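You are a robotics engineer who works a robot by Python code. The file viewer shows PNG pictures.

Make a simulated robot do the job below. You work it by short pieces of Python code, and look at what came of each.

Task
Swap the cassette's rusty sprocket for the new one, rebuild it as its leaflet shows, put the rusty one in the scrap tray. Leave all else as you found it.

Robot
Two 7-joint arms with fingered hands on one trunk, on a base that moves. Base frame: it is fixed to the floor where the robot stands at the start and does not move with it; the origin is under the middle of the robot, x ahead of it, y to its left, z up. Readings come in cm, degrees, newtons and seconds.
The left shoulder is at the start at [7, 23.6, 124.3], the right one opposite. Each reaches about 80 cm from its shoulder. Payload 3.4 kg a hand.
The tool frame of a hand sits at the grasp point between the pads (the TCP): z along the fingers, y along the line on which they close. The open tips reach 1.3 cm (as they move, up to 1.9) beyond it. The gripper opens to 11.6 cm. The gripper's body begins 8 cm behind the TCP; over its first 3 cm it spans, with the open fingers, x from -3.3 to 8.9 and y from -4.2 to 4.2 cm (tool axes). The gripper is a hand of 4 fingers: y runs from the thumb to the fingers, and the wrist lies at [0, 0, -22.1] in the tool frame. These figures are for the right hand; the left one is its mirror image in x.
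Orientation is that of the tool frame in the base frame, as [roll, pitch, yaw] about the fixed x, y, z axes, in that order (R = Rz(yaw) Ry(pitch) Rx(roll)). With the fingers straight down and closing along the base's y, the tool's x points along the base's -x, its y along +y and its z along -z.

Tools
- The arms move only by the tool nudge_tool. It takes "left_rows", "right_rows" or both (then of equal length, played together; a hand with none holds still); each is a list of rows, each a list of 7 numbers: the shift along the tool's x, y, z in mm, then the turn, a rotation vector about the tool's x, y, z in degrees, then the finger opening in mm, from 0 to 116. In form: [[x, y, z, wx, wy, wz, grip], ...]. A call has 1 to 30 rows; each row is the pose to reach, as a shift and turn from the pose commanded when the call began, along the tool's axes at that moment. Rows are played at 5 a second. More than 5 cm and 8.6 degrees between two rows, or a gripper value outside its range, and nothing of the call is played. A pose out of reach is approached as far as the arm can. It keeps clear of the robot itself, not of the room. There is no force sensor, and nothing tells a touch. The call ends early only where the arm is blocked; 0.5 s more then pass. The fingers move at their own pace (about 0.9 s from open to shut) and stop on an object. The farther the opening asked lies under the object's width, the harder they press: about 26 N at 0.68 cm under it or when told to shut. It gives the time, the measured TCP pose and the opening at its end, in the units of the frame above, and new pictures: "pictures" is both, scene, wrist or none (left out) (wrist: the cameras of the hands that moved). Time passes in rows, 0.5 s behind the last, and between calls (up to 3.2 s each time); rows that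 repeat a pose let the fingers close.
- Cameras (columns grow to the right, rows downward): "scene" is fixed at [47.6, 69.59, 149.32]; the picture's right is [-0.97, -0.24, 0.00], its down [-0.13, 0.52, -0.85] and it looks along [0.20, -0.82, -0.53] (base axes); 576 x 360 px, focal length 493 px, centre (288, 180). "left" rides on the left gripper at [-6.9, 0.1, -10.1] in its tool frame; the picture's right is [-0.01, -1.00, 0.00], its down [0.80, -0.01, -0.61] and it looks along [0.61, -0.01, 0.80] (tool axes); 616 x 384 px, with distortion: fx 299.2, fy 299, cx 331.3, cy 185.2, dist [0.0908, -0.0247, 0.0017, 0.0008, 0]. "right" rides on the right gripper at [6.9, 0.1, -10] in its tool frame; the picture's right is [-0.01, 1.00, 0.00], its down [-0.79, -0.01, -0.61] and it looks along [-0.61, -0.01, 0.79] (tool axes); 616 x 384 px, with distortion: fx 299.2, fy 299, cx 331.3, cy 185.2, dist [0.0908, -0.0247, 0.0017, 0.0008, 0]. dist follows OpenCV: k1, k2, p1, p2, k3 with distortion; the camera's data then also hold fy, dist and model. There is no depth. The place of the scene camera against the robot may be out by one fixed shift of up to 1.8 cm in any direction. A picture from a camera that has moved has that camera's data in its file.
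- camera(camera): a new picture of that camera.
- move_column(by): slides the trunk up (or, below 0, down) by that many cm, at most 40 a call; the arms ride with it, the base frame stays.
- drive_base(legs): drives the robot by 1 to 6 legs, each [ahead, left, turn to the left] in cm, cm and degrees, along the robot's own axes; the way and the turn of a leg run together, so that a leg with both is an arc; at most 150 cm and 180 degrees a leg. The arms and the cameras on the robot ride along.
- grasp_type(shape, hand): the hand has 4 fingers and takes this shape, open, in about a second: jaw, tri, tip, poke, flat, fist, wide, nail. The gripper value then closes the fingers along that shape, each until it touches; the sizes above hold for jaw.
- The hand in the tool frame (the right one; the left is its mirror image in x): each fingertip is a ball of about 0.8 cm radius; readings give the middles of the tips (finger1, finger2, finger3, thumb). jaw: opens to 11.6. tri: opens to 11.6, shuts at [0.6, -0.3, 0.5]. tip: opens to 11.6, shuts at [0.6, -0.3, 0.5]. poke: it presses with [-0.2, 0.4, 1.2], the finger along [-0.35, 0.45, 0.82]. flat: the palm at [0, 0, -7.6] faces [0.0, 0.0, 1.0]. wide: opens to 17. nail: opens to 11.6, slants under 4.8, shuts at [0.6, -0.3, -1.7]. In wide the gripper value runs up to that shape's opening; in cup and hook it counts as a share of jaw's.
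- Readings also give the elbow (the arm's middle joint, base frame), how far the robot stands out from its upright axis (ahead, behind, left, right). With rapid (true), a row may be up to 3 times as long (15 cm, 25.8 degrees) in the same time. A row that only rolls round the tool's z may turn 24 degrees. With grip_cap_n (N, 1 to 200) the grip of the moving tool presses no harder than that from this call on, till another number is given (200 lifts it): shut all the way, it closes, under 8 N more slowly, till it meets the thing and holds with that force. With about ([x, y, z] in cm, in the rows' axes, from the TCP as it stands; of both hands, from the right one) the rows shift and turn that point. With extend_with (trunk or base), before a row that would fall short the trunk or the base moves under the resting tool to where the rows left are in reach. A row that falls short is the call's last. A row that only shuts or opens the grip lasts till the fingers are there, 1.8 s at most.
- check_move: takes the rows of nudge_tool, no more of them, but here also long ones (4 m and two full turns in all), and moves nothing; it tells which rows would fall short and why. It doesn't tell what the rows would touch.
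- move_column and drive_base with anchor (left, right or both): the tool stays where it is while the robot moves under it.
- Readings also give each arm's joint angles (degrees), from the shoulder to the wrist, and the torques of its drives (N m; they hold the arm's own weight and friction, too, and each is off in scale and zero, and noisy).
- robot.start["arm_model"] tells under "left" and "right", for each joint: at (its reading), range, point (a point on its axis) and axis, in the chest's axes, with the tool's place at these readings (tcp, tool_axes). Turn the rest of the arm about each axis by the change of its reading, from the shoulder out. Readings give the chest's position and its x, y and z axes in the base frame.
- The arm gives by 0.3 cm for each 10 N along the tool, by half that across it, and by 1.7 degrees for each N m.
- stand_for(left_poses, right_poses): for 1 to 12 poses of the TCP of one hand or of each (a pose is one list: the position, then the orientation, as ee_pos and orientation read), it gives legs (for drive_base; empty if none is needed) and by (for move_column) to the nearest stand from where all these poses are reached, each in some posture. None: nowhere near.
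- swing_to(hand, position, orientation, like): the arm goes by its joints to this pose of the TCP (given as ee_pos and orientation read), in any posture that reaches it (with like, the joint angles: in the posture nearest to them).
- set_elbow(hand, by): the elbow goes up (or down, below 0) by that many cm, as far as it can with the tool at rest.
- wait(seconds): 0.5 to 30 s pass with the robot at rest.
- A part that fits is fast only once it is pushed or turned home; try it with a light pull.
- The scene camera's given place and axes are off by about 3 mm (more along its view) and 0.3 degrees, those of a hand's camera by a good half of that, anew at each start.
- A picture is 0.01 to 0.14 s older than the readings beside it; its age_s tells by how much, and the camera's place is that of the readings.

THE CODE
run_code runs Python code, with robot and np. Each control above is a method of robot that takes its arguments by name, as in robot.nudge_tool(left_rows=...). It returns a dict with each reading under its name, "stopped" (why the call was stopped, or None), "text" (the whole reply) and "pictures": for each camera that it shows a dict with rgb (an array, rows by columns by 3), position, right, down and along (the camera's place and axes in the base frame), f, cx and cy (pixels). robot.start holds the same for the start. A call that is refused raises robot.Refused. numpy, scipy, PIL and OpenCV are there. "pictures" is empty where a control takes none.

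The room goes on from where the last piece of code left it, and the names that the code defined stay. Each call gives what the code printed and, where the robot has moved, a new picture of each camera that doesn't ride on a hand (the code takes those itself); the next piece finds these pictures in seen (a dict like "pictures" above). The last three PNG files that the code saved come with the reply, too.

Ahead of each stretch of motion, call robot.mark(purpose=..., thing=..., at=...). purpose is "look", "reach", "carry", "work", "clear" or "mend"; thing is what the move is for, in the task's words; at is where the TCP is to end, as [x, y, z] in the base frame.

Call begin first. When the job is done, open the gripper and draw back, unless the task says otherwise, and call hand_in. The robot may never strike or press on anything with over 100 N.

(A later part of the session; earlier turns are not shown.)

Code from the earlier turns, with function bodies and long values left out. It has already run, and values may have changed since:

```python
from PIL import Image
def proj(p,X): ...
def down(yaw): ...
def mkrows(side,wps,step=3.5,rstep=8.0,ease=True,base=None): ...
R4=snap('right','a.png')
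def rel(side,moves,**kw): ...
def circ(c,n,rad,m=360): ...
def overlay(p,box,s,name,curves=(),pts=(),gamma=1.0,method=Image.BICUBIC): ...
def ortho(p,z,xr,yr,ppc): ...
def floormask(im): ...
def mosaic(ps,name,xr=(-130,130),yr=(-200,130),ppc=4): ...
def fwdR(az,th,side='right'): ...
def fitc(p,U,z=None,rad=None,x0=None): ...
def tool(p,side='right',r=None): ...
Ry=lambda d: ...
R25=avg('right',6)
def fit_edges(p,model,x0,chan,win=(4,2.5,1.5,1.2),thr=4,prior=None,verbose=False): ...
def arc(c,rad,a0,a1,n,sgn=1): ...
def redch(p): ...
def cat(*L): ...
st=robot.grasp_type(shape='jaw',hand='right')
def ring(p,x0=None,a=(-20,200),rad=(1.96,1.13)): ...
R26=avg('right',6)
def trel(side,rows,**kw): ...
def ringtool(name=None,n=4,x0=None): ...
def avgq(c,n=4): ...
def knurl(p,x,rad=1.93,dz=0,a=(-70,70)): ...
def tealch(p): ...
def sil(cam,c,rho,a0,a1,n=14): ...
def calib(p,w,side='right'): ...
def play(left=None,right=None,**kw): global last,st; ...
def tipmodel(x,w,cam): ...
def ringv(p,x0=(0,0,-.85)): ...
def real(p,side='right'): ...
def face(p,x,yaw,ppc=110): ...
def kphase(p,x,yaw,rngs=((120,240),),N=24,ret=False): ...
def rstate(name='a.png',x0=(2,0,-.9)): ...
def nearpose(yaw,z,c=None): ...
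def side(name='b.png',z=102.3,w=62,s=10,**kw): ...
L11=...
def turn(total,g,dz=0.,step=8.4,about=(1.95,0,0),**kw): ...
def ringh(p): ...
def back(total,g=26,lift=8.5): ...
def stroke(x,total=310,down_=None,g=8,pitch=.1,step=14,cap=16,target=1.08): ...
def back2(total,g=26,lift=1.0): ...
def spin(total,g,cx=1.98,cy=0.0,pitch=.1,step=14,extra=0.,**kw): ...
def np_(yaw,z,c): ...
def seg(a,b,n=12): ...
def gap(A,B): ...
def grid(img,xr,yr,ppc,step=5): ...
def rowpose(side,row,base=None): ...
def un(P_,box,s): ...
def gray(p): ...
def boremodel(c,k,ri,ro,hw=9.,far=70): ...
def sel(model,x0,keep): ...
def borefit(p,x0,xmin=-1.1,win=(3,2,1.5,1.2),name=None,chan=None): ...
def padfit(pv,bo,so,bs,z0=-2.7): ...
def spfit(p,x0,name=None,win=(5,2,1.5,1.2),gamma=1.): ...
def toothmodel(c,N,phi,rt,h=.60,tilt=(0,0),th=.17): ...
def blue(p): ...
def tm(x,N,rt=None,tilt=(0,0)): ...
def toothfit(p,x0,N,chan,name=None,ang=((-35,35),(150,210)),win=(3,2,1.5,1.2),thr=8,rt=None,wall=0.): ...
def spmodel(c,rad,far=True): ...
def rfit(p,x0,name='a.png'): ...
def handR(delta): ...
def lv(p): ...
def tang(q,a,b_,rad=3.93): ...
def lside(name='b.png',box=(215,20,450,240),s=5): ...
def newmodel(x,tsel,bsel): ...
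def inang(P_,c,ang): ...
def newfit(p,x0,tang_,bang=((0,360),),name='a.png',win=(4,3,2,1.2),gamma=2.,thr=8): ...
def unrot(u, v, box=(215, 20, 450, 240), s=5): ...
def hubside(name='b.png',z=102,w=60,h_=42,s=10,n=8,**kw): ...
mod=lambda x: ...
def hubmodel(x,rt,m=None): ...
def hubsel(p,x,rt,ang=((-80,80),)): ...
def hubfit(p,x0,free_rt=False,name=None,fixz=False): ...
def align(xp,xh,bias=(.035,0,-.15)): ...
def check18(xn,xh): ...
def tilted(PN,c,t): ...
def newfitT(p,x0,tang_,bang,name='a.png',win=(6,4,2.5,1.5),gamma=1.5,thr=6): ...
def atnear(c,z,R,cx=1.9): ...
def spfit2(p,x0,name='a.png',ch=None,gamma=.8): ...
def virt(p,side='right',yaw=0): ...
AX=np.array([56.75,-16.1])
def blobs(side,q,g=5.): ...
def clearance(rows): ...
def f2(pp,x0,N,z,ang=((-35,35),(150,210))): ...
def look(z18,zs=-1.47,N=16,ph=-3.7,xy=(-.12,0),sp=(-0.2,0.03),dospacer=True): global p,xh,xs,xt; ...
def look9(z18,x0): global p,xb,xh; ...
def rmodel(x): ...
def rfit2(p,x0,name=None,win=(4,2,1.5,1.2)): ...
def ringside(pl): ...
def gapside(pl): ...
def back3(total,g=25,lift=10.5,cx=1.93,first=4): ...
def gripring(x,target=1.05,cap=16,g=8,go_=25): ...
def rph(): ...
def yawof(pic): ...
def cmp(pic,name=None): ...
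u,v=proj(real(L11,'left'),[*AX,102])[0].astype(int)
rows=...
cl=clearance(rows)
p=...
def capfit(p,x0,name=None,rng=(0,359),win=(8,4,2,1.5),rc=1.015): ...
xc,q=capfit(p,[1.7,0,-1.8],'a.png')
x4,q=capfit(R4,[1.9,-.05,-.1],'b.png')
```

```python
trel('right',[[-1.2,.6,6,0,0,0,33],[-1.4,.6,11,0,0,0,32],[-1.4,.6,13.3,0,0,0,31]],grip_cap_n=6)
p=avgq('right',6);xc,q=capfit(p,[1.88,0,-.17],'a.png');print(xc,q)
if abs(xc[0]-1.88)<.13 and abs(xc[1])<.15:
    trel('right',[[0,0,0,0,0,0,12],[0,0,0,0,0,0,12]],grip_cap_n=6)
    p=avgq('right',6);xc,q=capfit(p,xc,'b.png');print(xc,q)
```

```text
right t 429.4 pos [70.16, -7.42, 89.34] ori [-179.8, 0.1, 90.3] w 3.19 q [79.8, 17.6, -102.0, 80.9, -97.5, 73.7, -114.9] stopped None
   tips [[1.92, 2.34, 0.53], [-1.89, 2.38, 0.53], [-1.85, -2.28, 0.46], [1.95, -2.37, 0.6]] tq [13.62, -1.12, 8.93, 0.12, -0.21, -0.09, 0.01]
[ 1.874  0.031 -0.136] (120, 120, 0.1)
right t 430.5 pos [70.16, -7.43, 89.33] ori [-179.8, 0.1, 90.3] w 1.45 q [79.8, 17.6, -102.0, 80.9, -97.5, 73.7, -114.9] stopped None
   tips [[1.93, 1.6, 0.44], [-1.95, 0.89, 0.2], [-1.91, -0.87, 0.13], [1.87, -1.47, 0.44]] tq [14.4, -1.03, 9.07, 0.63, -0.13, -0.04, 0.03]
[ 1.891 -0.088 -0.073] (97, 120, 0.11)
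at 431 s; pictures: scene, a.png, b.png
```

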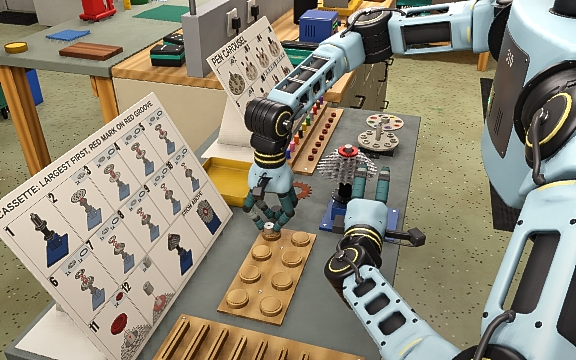

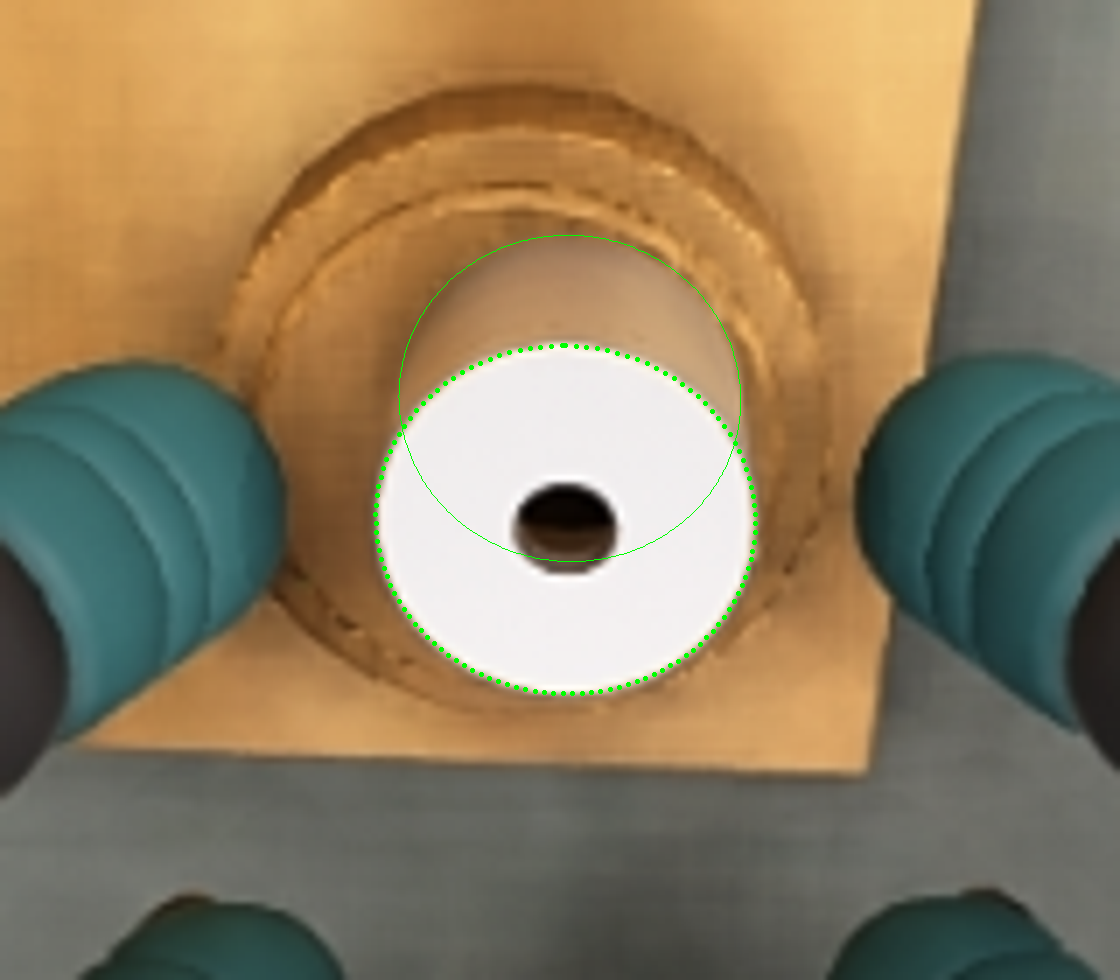

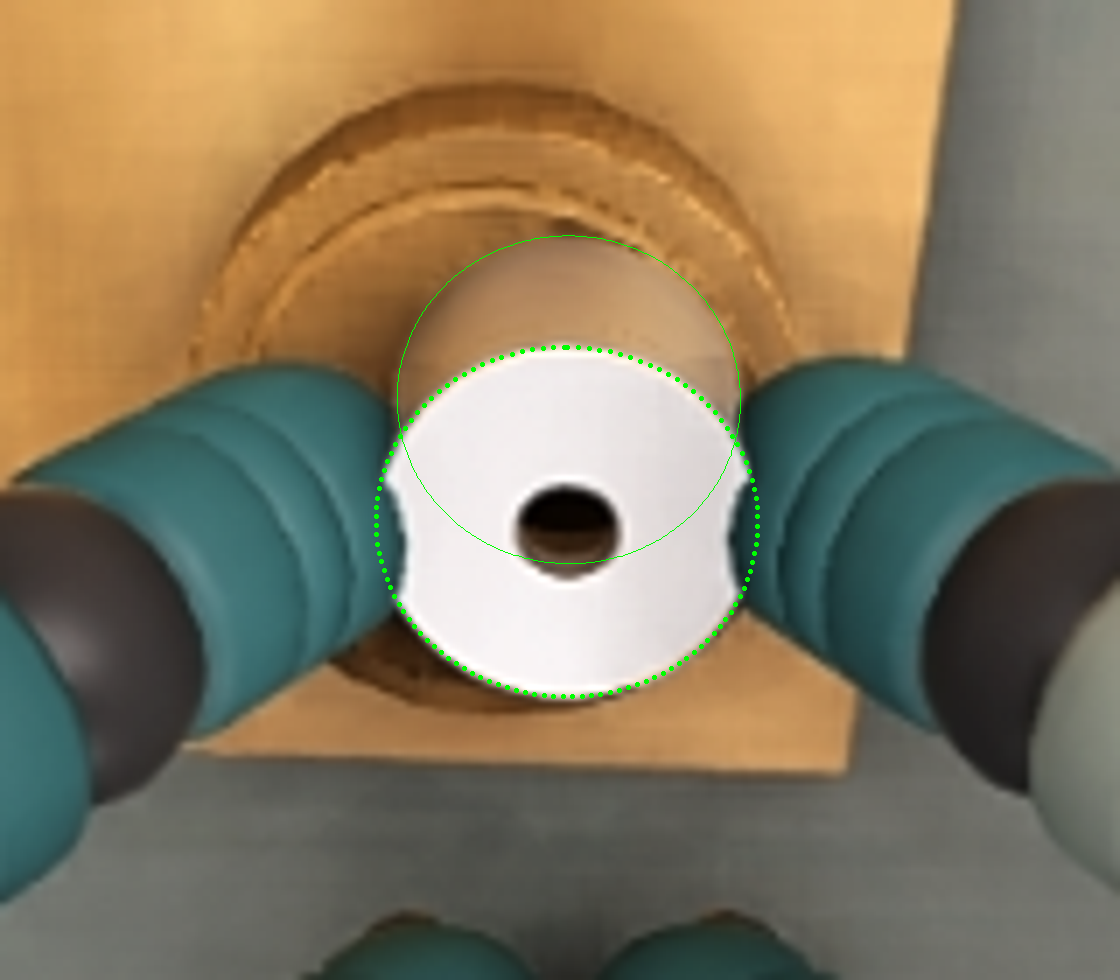

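```python
robot.mark(purpose='carry',thing='end cap',at=[56.9,-18.05,103.9])
rel('right',[(0,0,.3,0,12),(0,0,1,0,12),(-.1,0,2,0,12),(-.3,-.1,2.8,0,12)])
p=avgq('right',6);xc,q=capfit(p,xc,'b.png');print(xc,q)
```

```text
right t 431.8 pos [69.97, -7.72, 92.11] ori [-179.9, 0.1, 90.3] w 1.33 q [82.5, 19.5, -100.6, 84.7, -96.0, 76.4, -113.6] stopped None
   tips [[1.84, 1.59, 0.54], [-1.93, 0.8, 0.15], [-1.91, -0.87, 0.13], [1.87, -1.47, 0.44]] tq [14.49, -0.95, 9.38, 0.64, -0.14, 0.02, 0.07]
[ 1.892 -0.11  -0.089] (96, 120, 0.1)
at 432 s; pictures: scene, b.png
```

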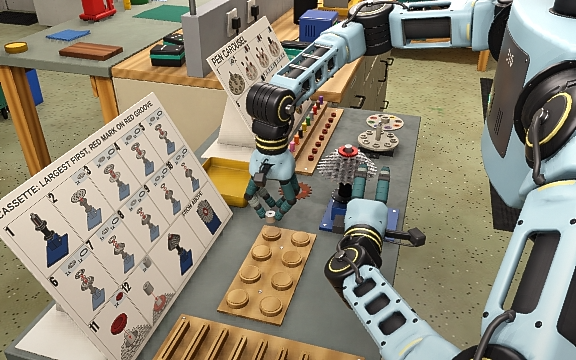

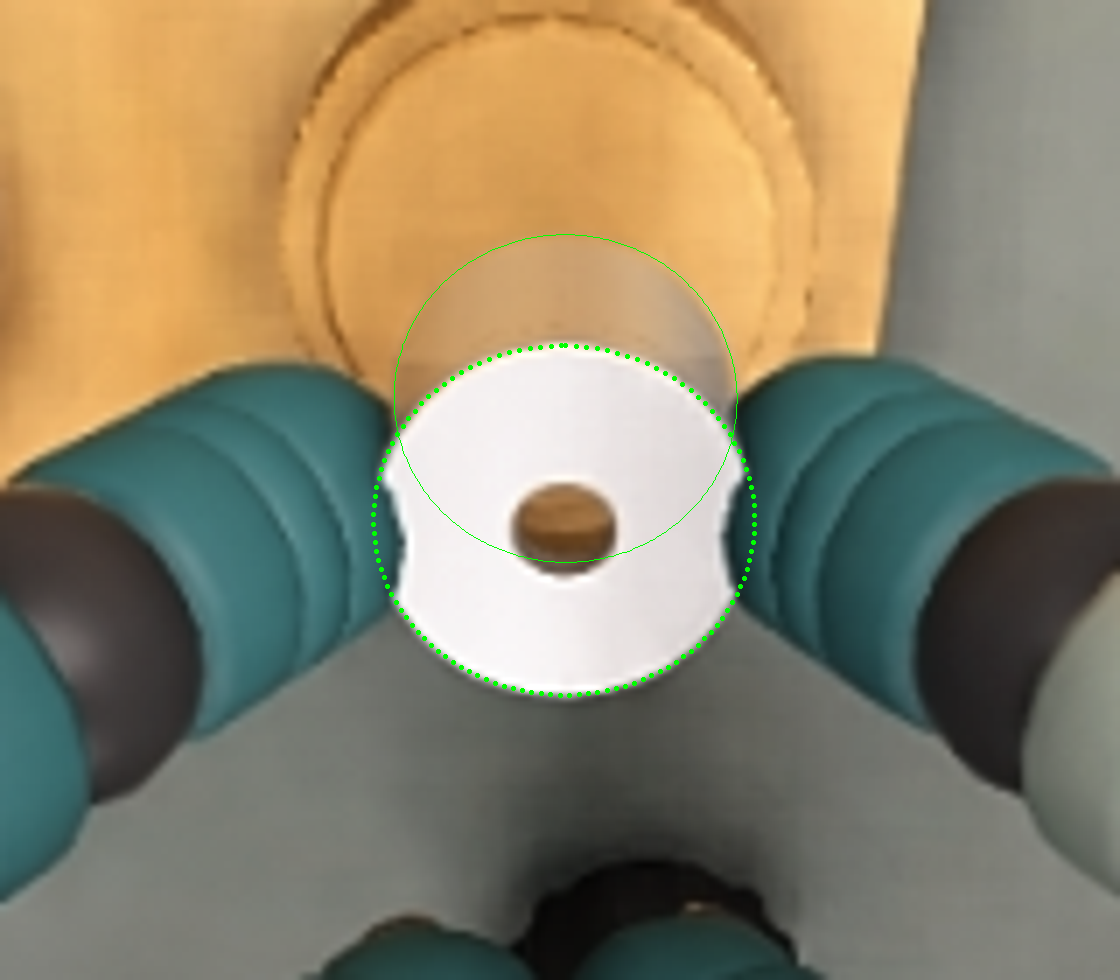

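```python
rows=mkrows('right',[((68.3,-9.3,98.5),down(90.3),12),((63.5,-13.5,105),None,None),((58.8,-16.9,106.3),None,None),((56.8,-18.03,106.0),None,None,2.),((56.8,-18.03,105.25),None,None,1.2)],step=2.8)
cl=clearance(rows);print(len(rows),cl)
play(right=rows)
p=avgq('right',8);xc,q=capfit(p,xc,'a.png');print(xc,q)
def ringout(p,x0,name=None):
    pv=virt(p);m=lambda x:cat(arc(x-[0,0,.5],1.975,-60,60,60),arc(x,1.145,-50,50,40,-1))
    x,q_=fit_edges(pv,m,x0,redch(p),win=(6,3,2,1.5),thr=12)
    if name:
        u,v=proj(pv,x[:3])[0].astype(int);overlay(pv,(u-90,v-80,u+90,v+80),6.5,name,pts=[m(x)[0]],gamma=.8)
    return x,q_
print(ringout(p,np.array([1.9,-.1,-3.3]),'b.png'),hubfit(p,[1.85,-.1,-5.15,87.2]))
pl=hubside('c.png',z=103,w=45,h_=32,s=14)
```

```text
11 [11.1, 10.7, 10.5, 9.3, 8.5, 8.4, 8.6, 9.1, 9.7, 10.1, 9.8]
right t 434.5 pos [56.72, -18.04, 105.33] ori [-179.9, 0.0, 90.3] w 1.34 q [98.5, 52.6, -93.4, 131.3, -83.9, 89.1, -101.7] stopped None
   tips [[1.84, 1.59, 0.54], [-1.93, 0.8, 0.15], [-1.91, -0.87, 0.13], [1.87, -1.47, 0.44]] tq [9.62, -0.79, 8.13, -0.43, -0.12, 0.04, 0.0]
[ 1.852 -0.111 -0.198] (74, 120, 0.1)
(array([ 1.494, -0.195, -4.042]), (100, 100, 0.22)) (array([ 1.73 , -0.218, -5.194, 87.447]), (21, 23, 0.19))
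at 435 s; pictures: scene, a.png, b.png, c.png
```

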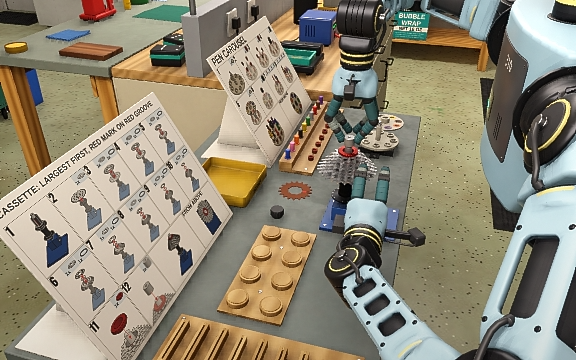

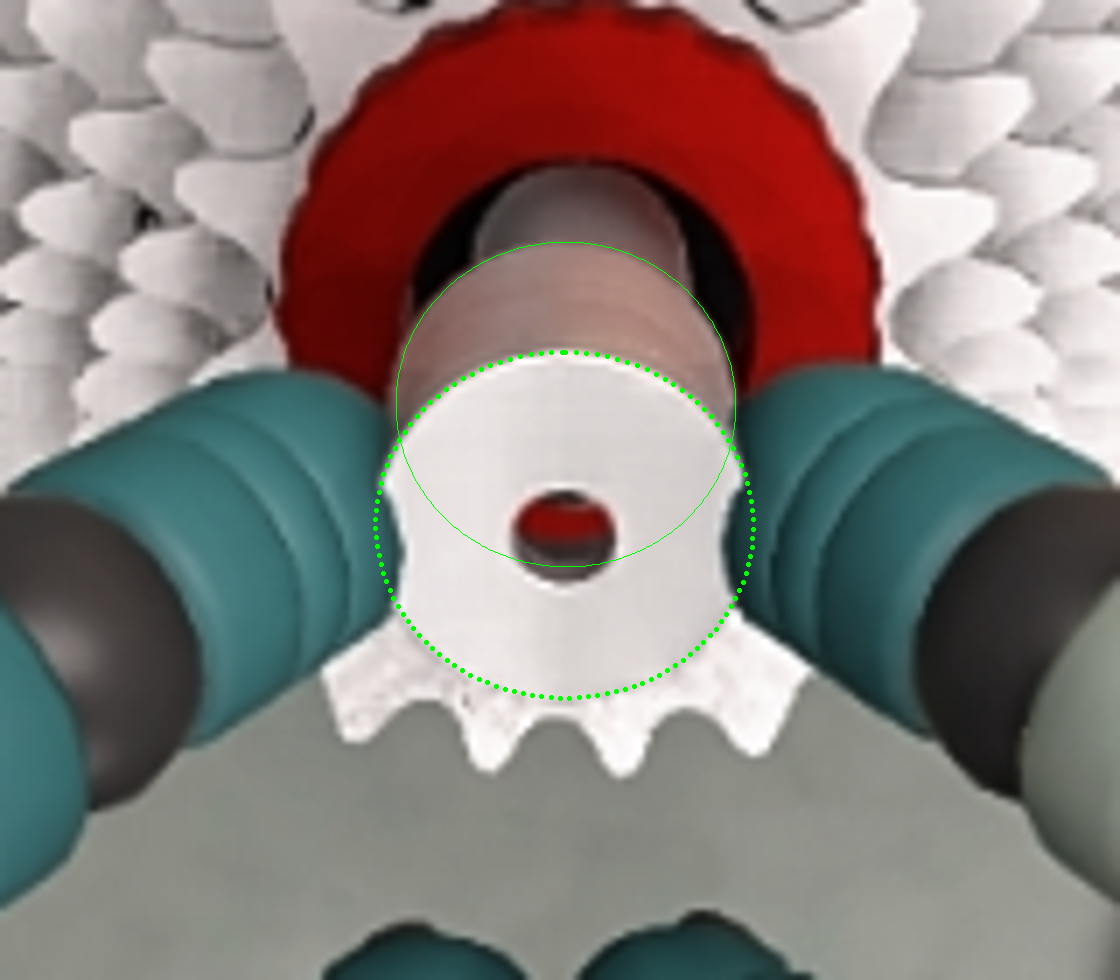

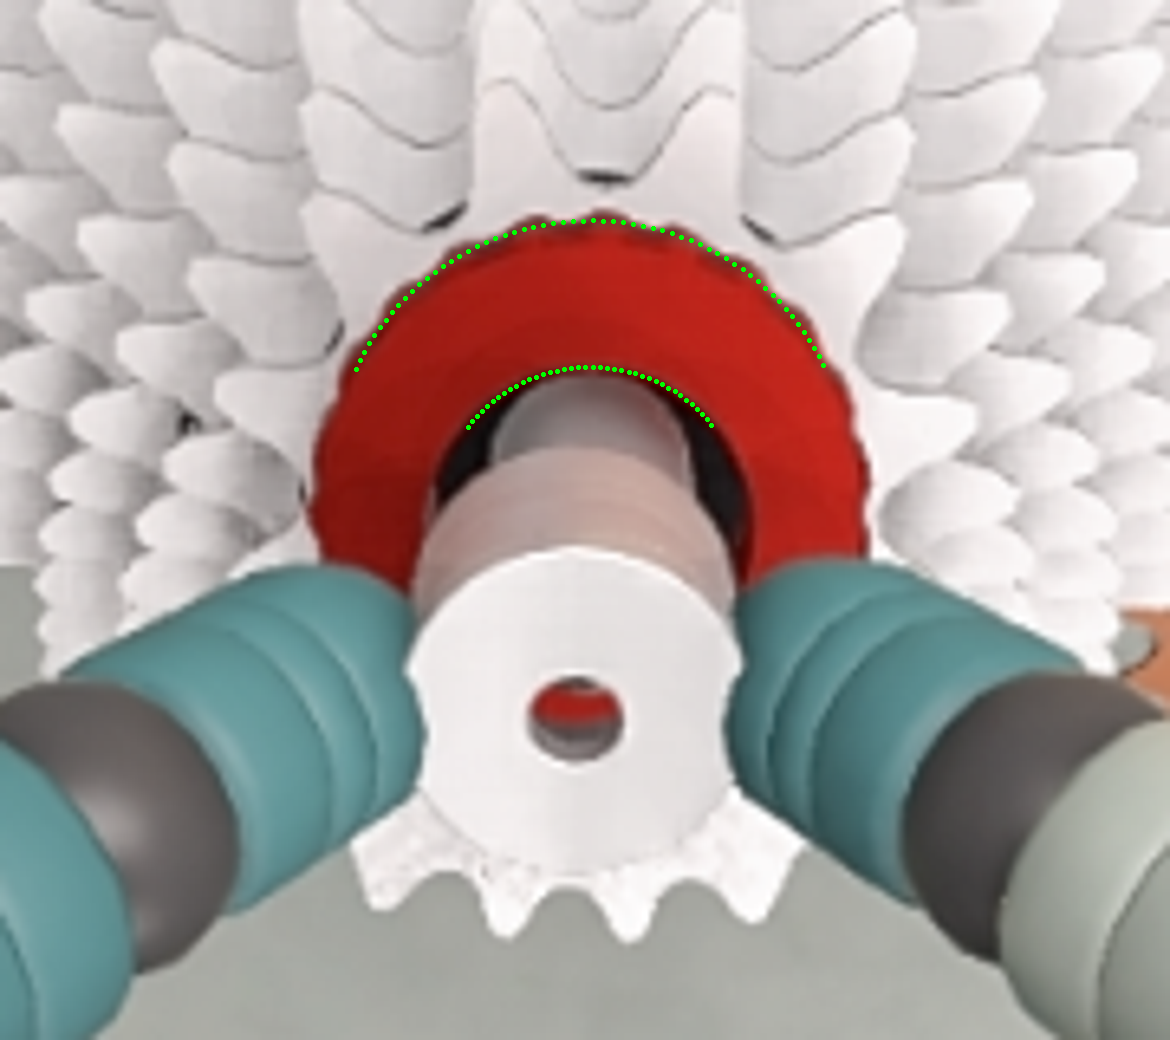

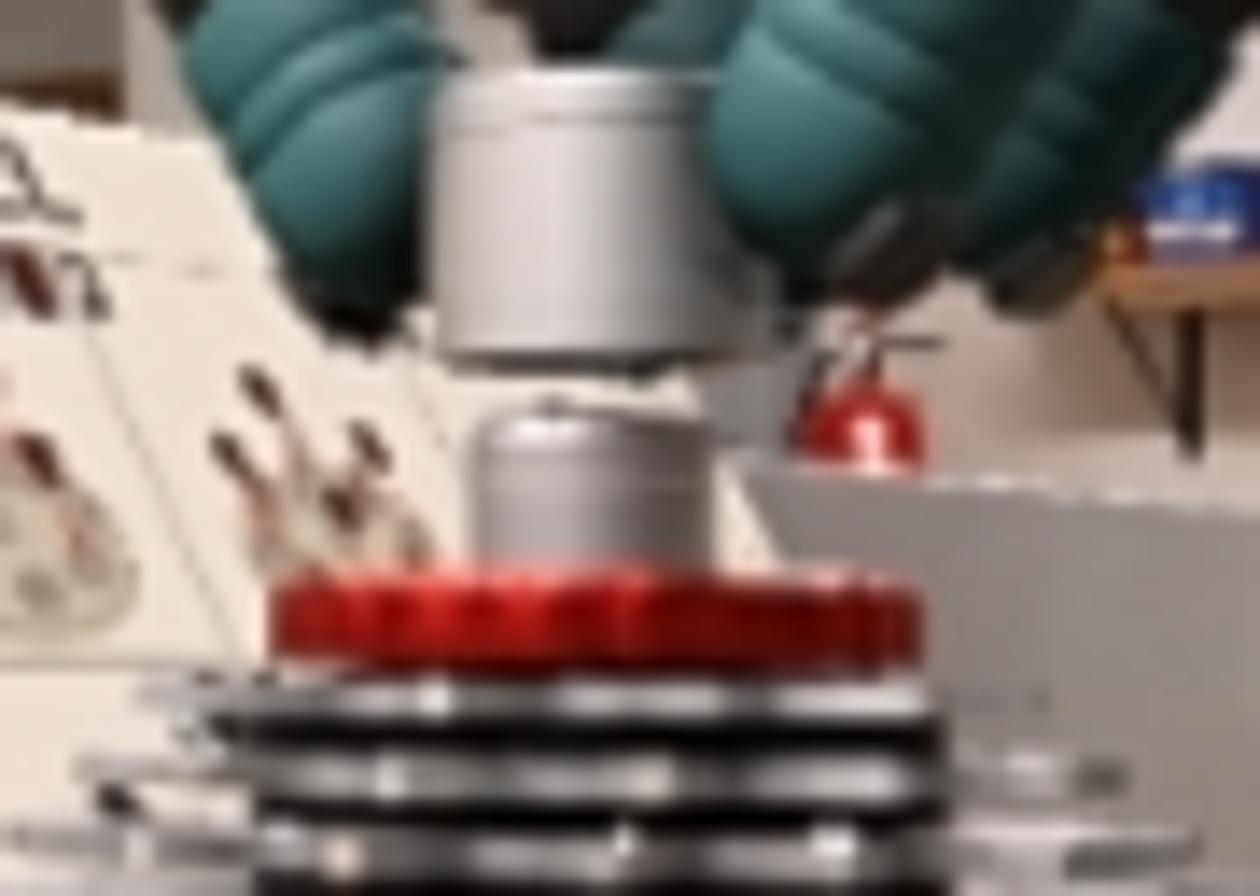

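```python
def ringall(p,x0,name=None):
    pv=virt(p);m=lambda x:cat(arc(x-[0,0,.5],1.975,-50,50,40),arc(x,1.975,55,100,25),arc(x,1.975,-100,-55,25),arc(x,1.145,-80,80,40,-1))
    x,q_=fit_edges(pv,m,np.array(x0,float),redch(p),win=(6,3,2,1.5),thr=12)
    if name:
        u,v=proj(pv,x[:3])[0].astype(int);overlay(pv,(u-90,v-80,u+90,v+80),6.5,name,pts=[m(x)[0]],gamma=.8)
    return x,q_
print('as found',ringall(R4,[1.75,-.09,-1.7]),capfit(R4,[1.75,-.09,-.35],rc=1.05),ringv(R4,(1.75,-.09,-1.7)))
print('now',ringall(p,[1.75,-.2,-3.35]),capfit(p,[1.72,-.11,-.45],rc=1.05))
trel('right',[[.1,.7,1.2,0,0,0,12],[.1,.75,2.5,0,0,0,12]])
p=avgq('right',8);print(ringall(p,[1.75,-.12,-3.1],'b.png'),capfit(p,[1.72,-.11,-.45],'a.png',rc=1.05))
pl=hubside('c.png',z=103,w=45,h_=32,s=14)
```

```text
as found (array([ 1.802, -0.106, -1.688]), (97, 130, 0.28)) (array([ 1.755, -0.091, -0.354]), (120, 120, 0.1)) (array([1.838, 0.102, 1.585]), (118, 130, 0.29))
now (array([ 1.653, -0.19 , -3.502]), (125, 130, 0.39)) (array([ 1.676, -0.108, -0.552]), (74, 120, 0.1))
right t 435.3 pos [56.87, -18.0, 105.05] ori [-179.9, 0.0, 90.3] w 1.34 q [98.1, 52.6, -93.6, 131.2, -84.4, 88.9, -101.8] stopped None
   tips [[1.84, 1.59, 0.54], [-1.93, 0.8, 0.15], [-1.91, -0.87, 0.13], [1.87, -1.47, 0.44]] tq [9.54, -0.51, 7.85, -0.11, -0.24, -0.13, 0.14]
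(array([ 1.677, -0.124, -3.296]), (123, 130, 0.31)) (array([ 1.681, -0.108, -0.537]), (71, 120, 0.1))
at 435 s; pictures: scene, b.png, a.png, c.png
```

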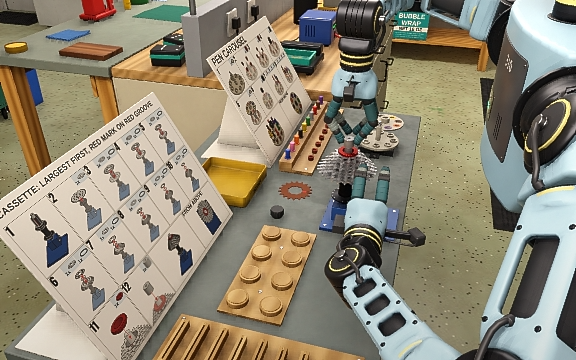

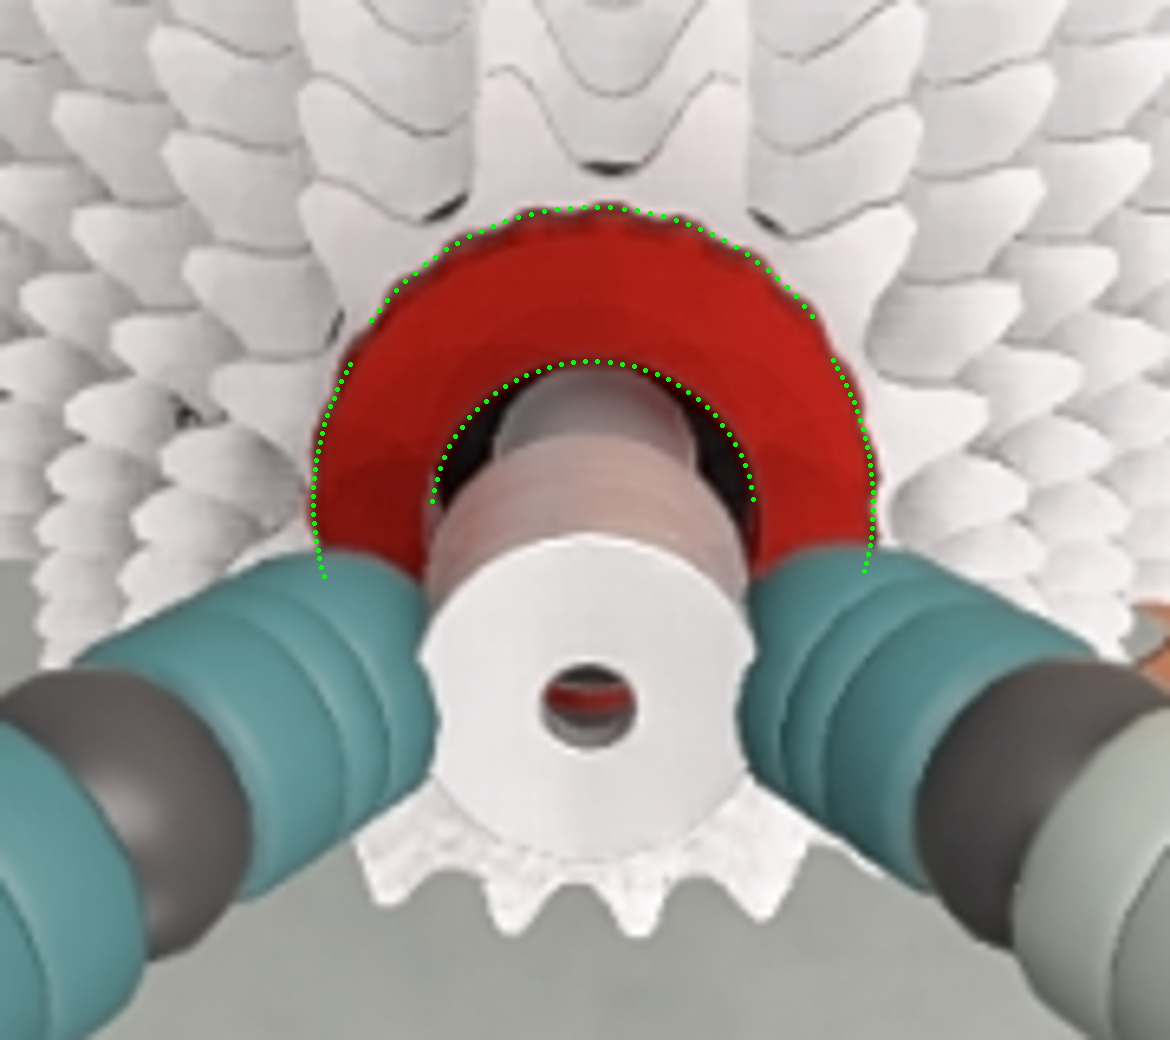

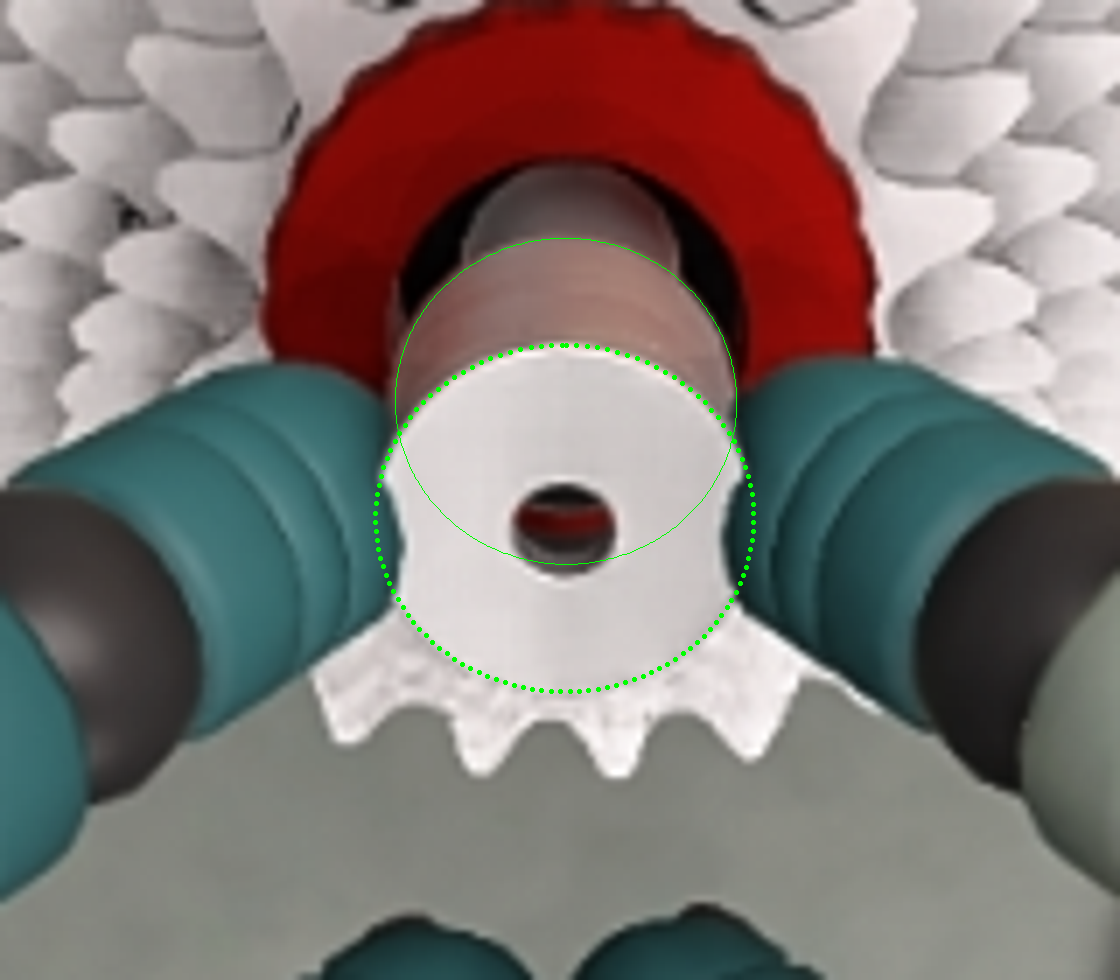

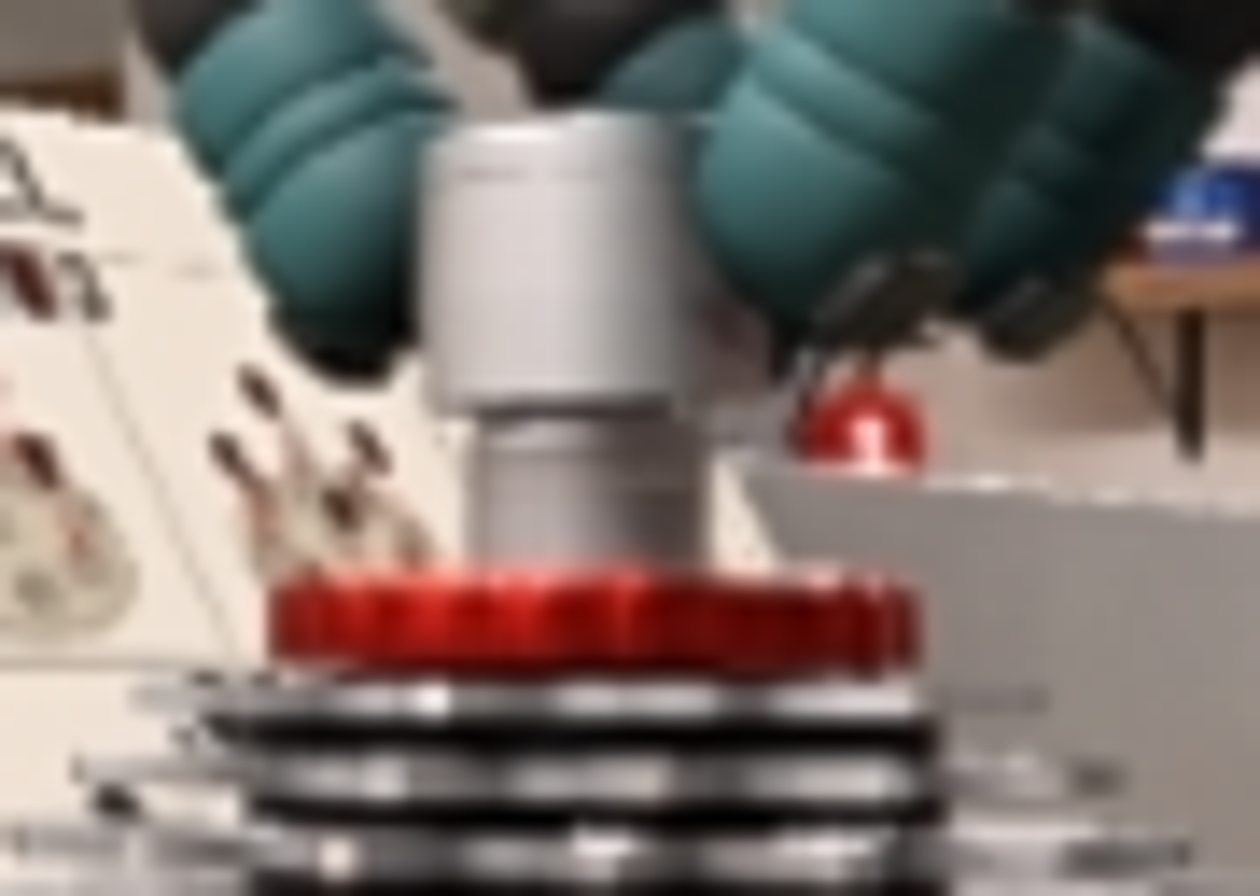

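```python
robot.mark(purpose='work',thing='end cap',at=[56.87,-18.0,103.7])
trel('right',[[0,.1,1.5,0,0,0,12],[0,.1,3.2,0,0,0,12],[0,.1,5,0,0,0,12],[0,.1,7,0,0,0,12]])
p=avgq('right',8);print(ringall(p,[1.7,-.12,-2.6]),capfit(p,[1.7,-.11,-.5],'a.png',rc=1.05))
pl=hubside('c.png',z=103,w=45,h_=32,s=14)
```

```text
right t 436.4 pos [56.83, -18.02, 104.41] ori [-179.8, 0.0, 90.3] w 1.34 q [97.4, 52.6, -94.2, 131.1, -85.4, 88.3, -101.9] stopped None
   tips [[1.84, 1.59, 0.54], [-1.93, 0.8, 0.15], [-1.91, -0.87, 0.13], [1.87, -1.47, 0.44]] tq [9.16, -0.37, 7.97, -0.17, -0.26, -0.1, 0.08]
(array([ 1.693, -0.059, -2.661]), (113, 130, 0.3)) (array([ 1.69 , -0.106, -0.513]), (77, 120, 0.1))
at 436 s; pictures: scene, a.png, c.png
```

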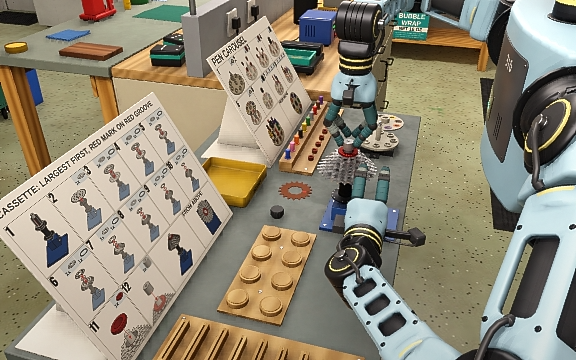

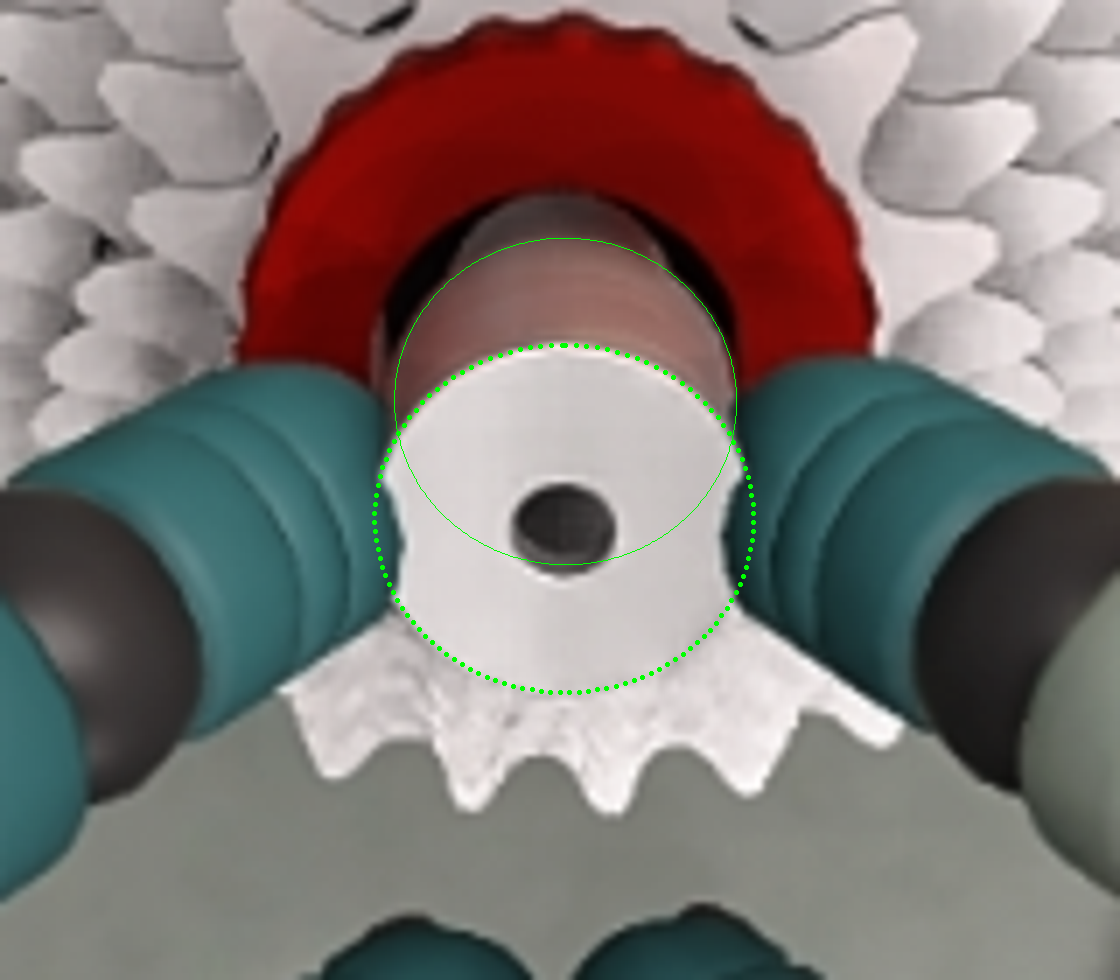

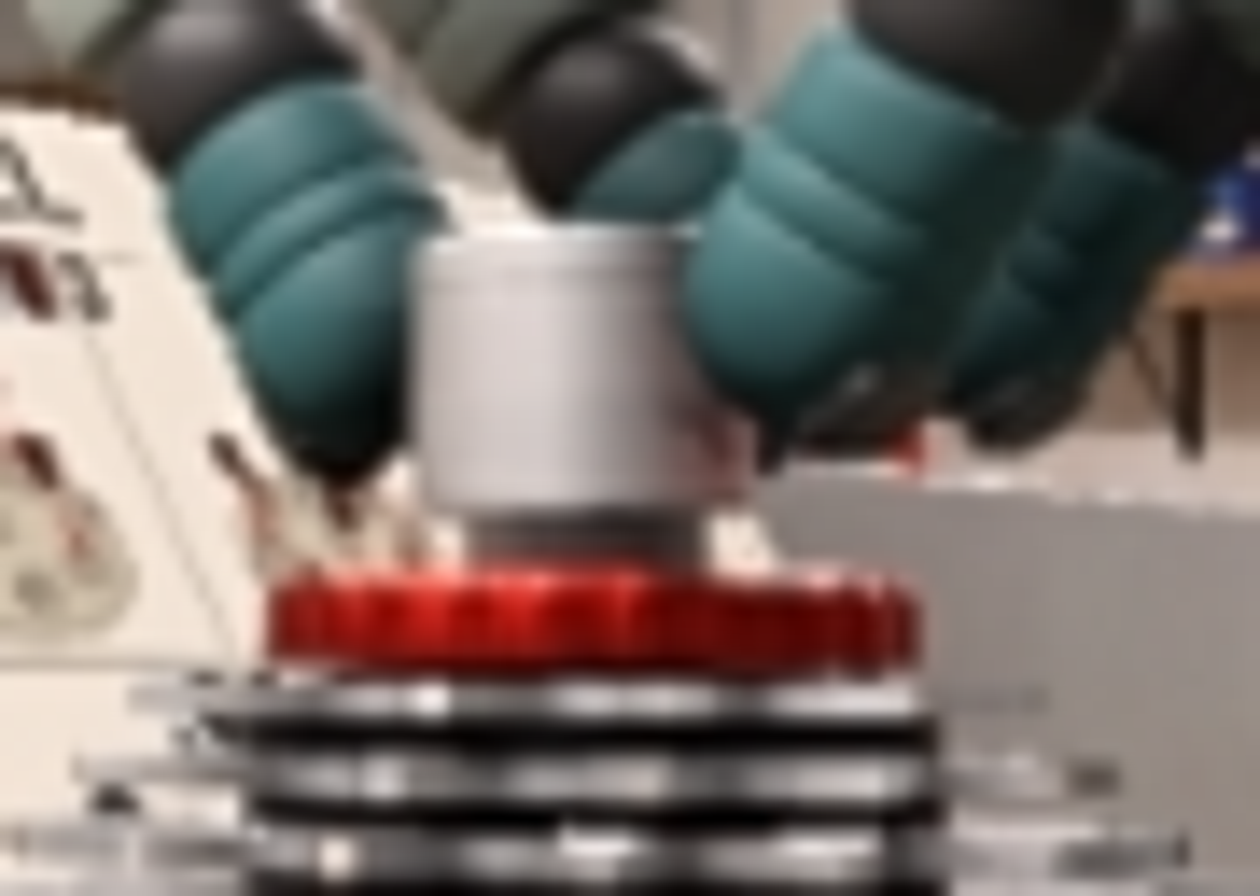

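```python
trel('right',[[0,-.3,2,0,0,0,12],[0,-.4,4,0,0,0,12],[0,-.4,5.6,0,0,0,12]])
p=avgq('right',8);print(ringall(p,[1.7,-.1,-2.1]),capfit(p,[1.7,-.11,-.5],'a.png',rc=1.05))
pl=hubside('c.png',z=103,w=45,h_=32,s=14)
```

```text
right t 437.3 pos [56.87, -17.99, 103.84] ori [-179.8, 0.0, 90.3] w 1.34 q [96.7, 52.7, -94.8, 131.3, -86.5, 87.8, -101.8] stopped None
   tips [[1.84, 1.59, 0.54], [-1.93, 0.8, 0.15], [-1.91, -0.87, 0.13], [1.87, -1.47, 0.44]] tq [9.34, -0.44, 8.02, -0.04, -0.25, -0.06, 0.02]
(array([ 1.742, -0.111, -1.991]), (106, 130, 0.4)) (array([ 1.686, -0.104, -0.504]), (94, 120, 0.1))
at 437 s; pictures: scene, a.png, c.png
```

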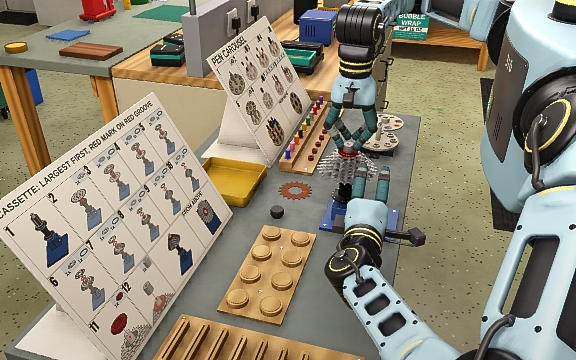

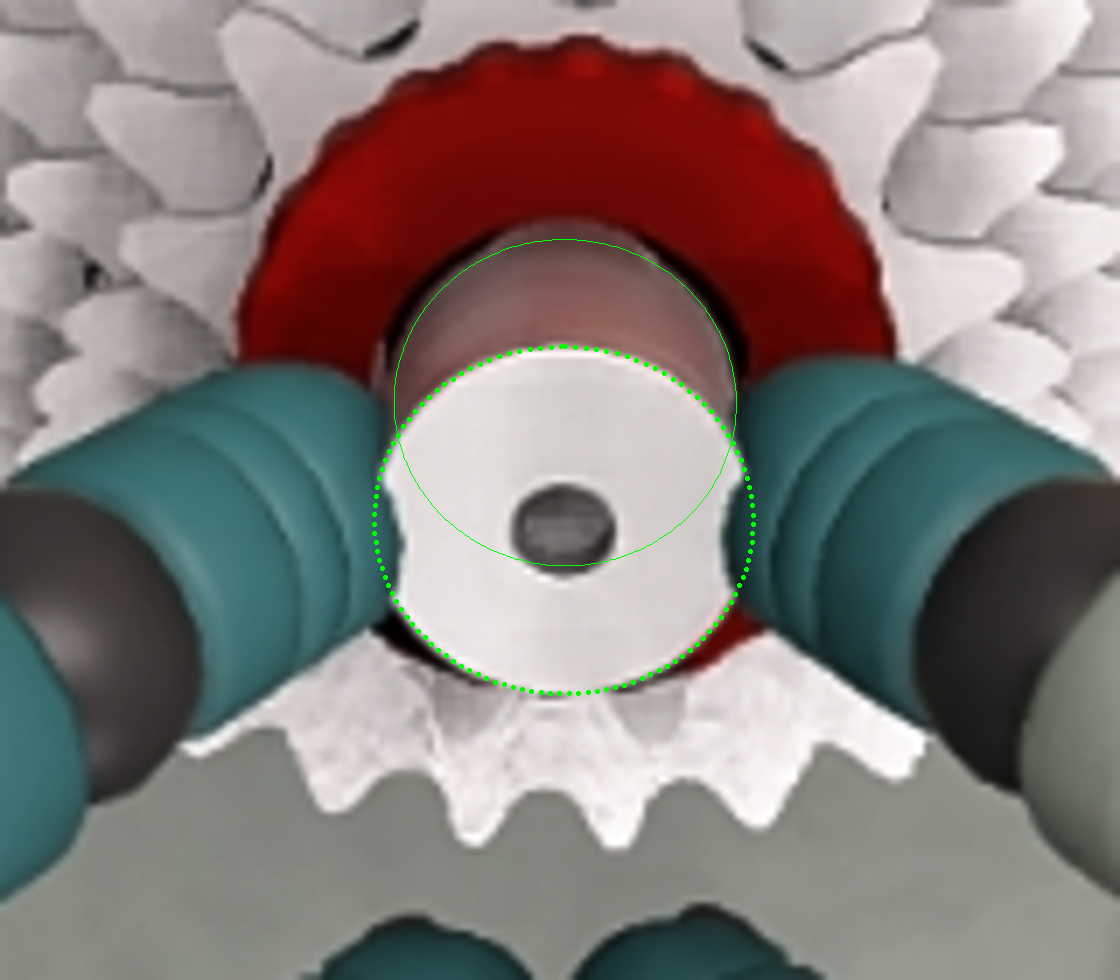

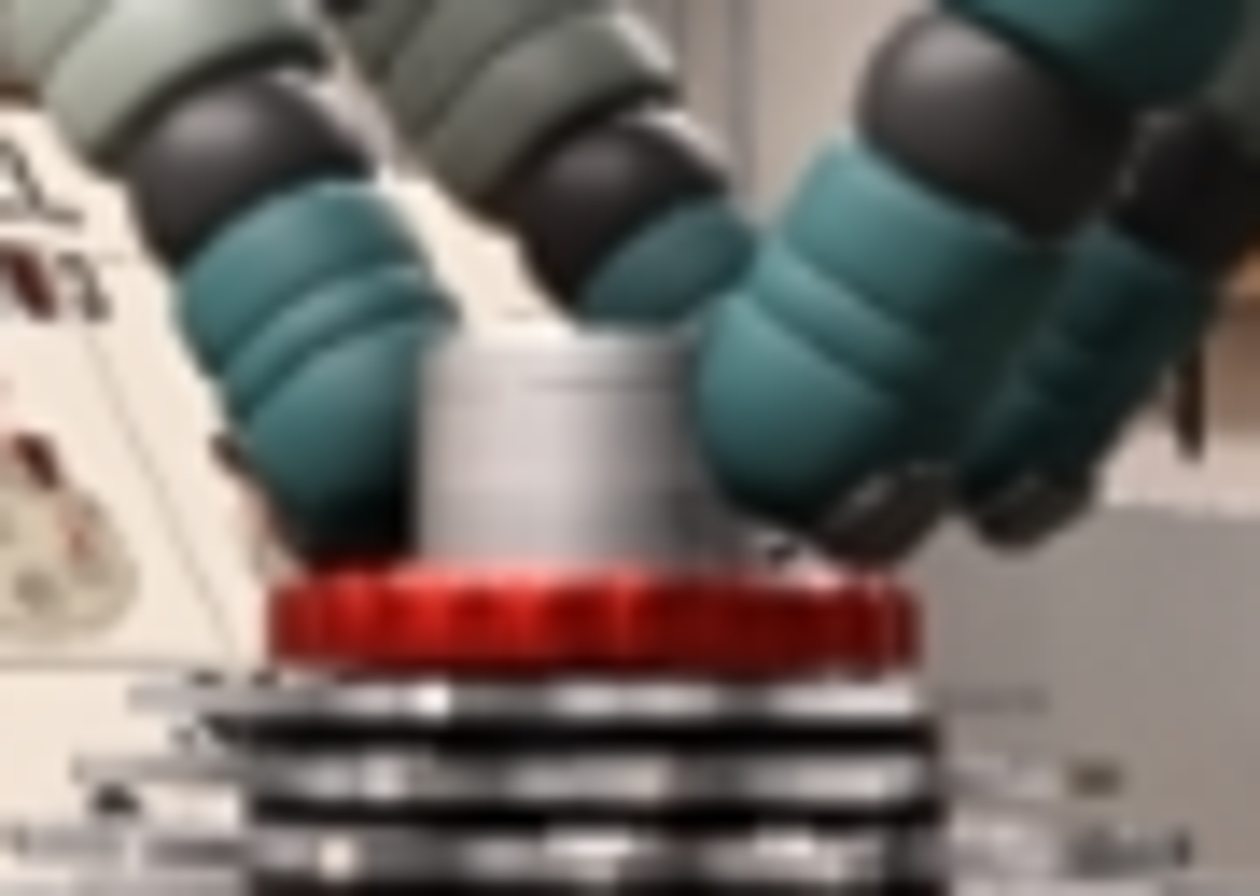

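```python
trel('right',[[0,0,0,0,0,0,26],[0,0,-6,0,0,0,26],[0,0,-16,0,0,0,24]])
p=avgq('right',8);print(ringall(p,[1.7,-.1,-3.6]),capfit(p,[1.7,-.11,-2.1],'a.png',rc=1.05))
pl=hubside('c.png',z=103,w=45,h_=32,s=14)
```

```text
right t 439.0 pos [56.82, -18.0, 105.42] ori [-179.8, 0.0, 90.3] w 2.41 q [98.2, 52.6, -92.9, 131.1, -83.9, 89.4, -101.9] stopped None
   tips [[1.87, 1.97, 0.43], [-1.92, 2.02, 0.41], [-1.88, -2.01, 0.51], [1.97, -2.01, 0.51]] tq [10.34, -1.14, 8.48, -0.6, -0.12, 0.02, 0.05]
(array([ 1.694, -0.137, -3.633]), (130, 130, 0.39)) (array([ 1.698, -0.123, -2.138]), (120, 120, 0.1))
at 439 s; pictures: scene, a.png, c.png
```

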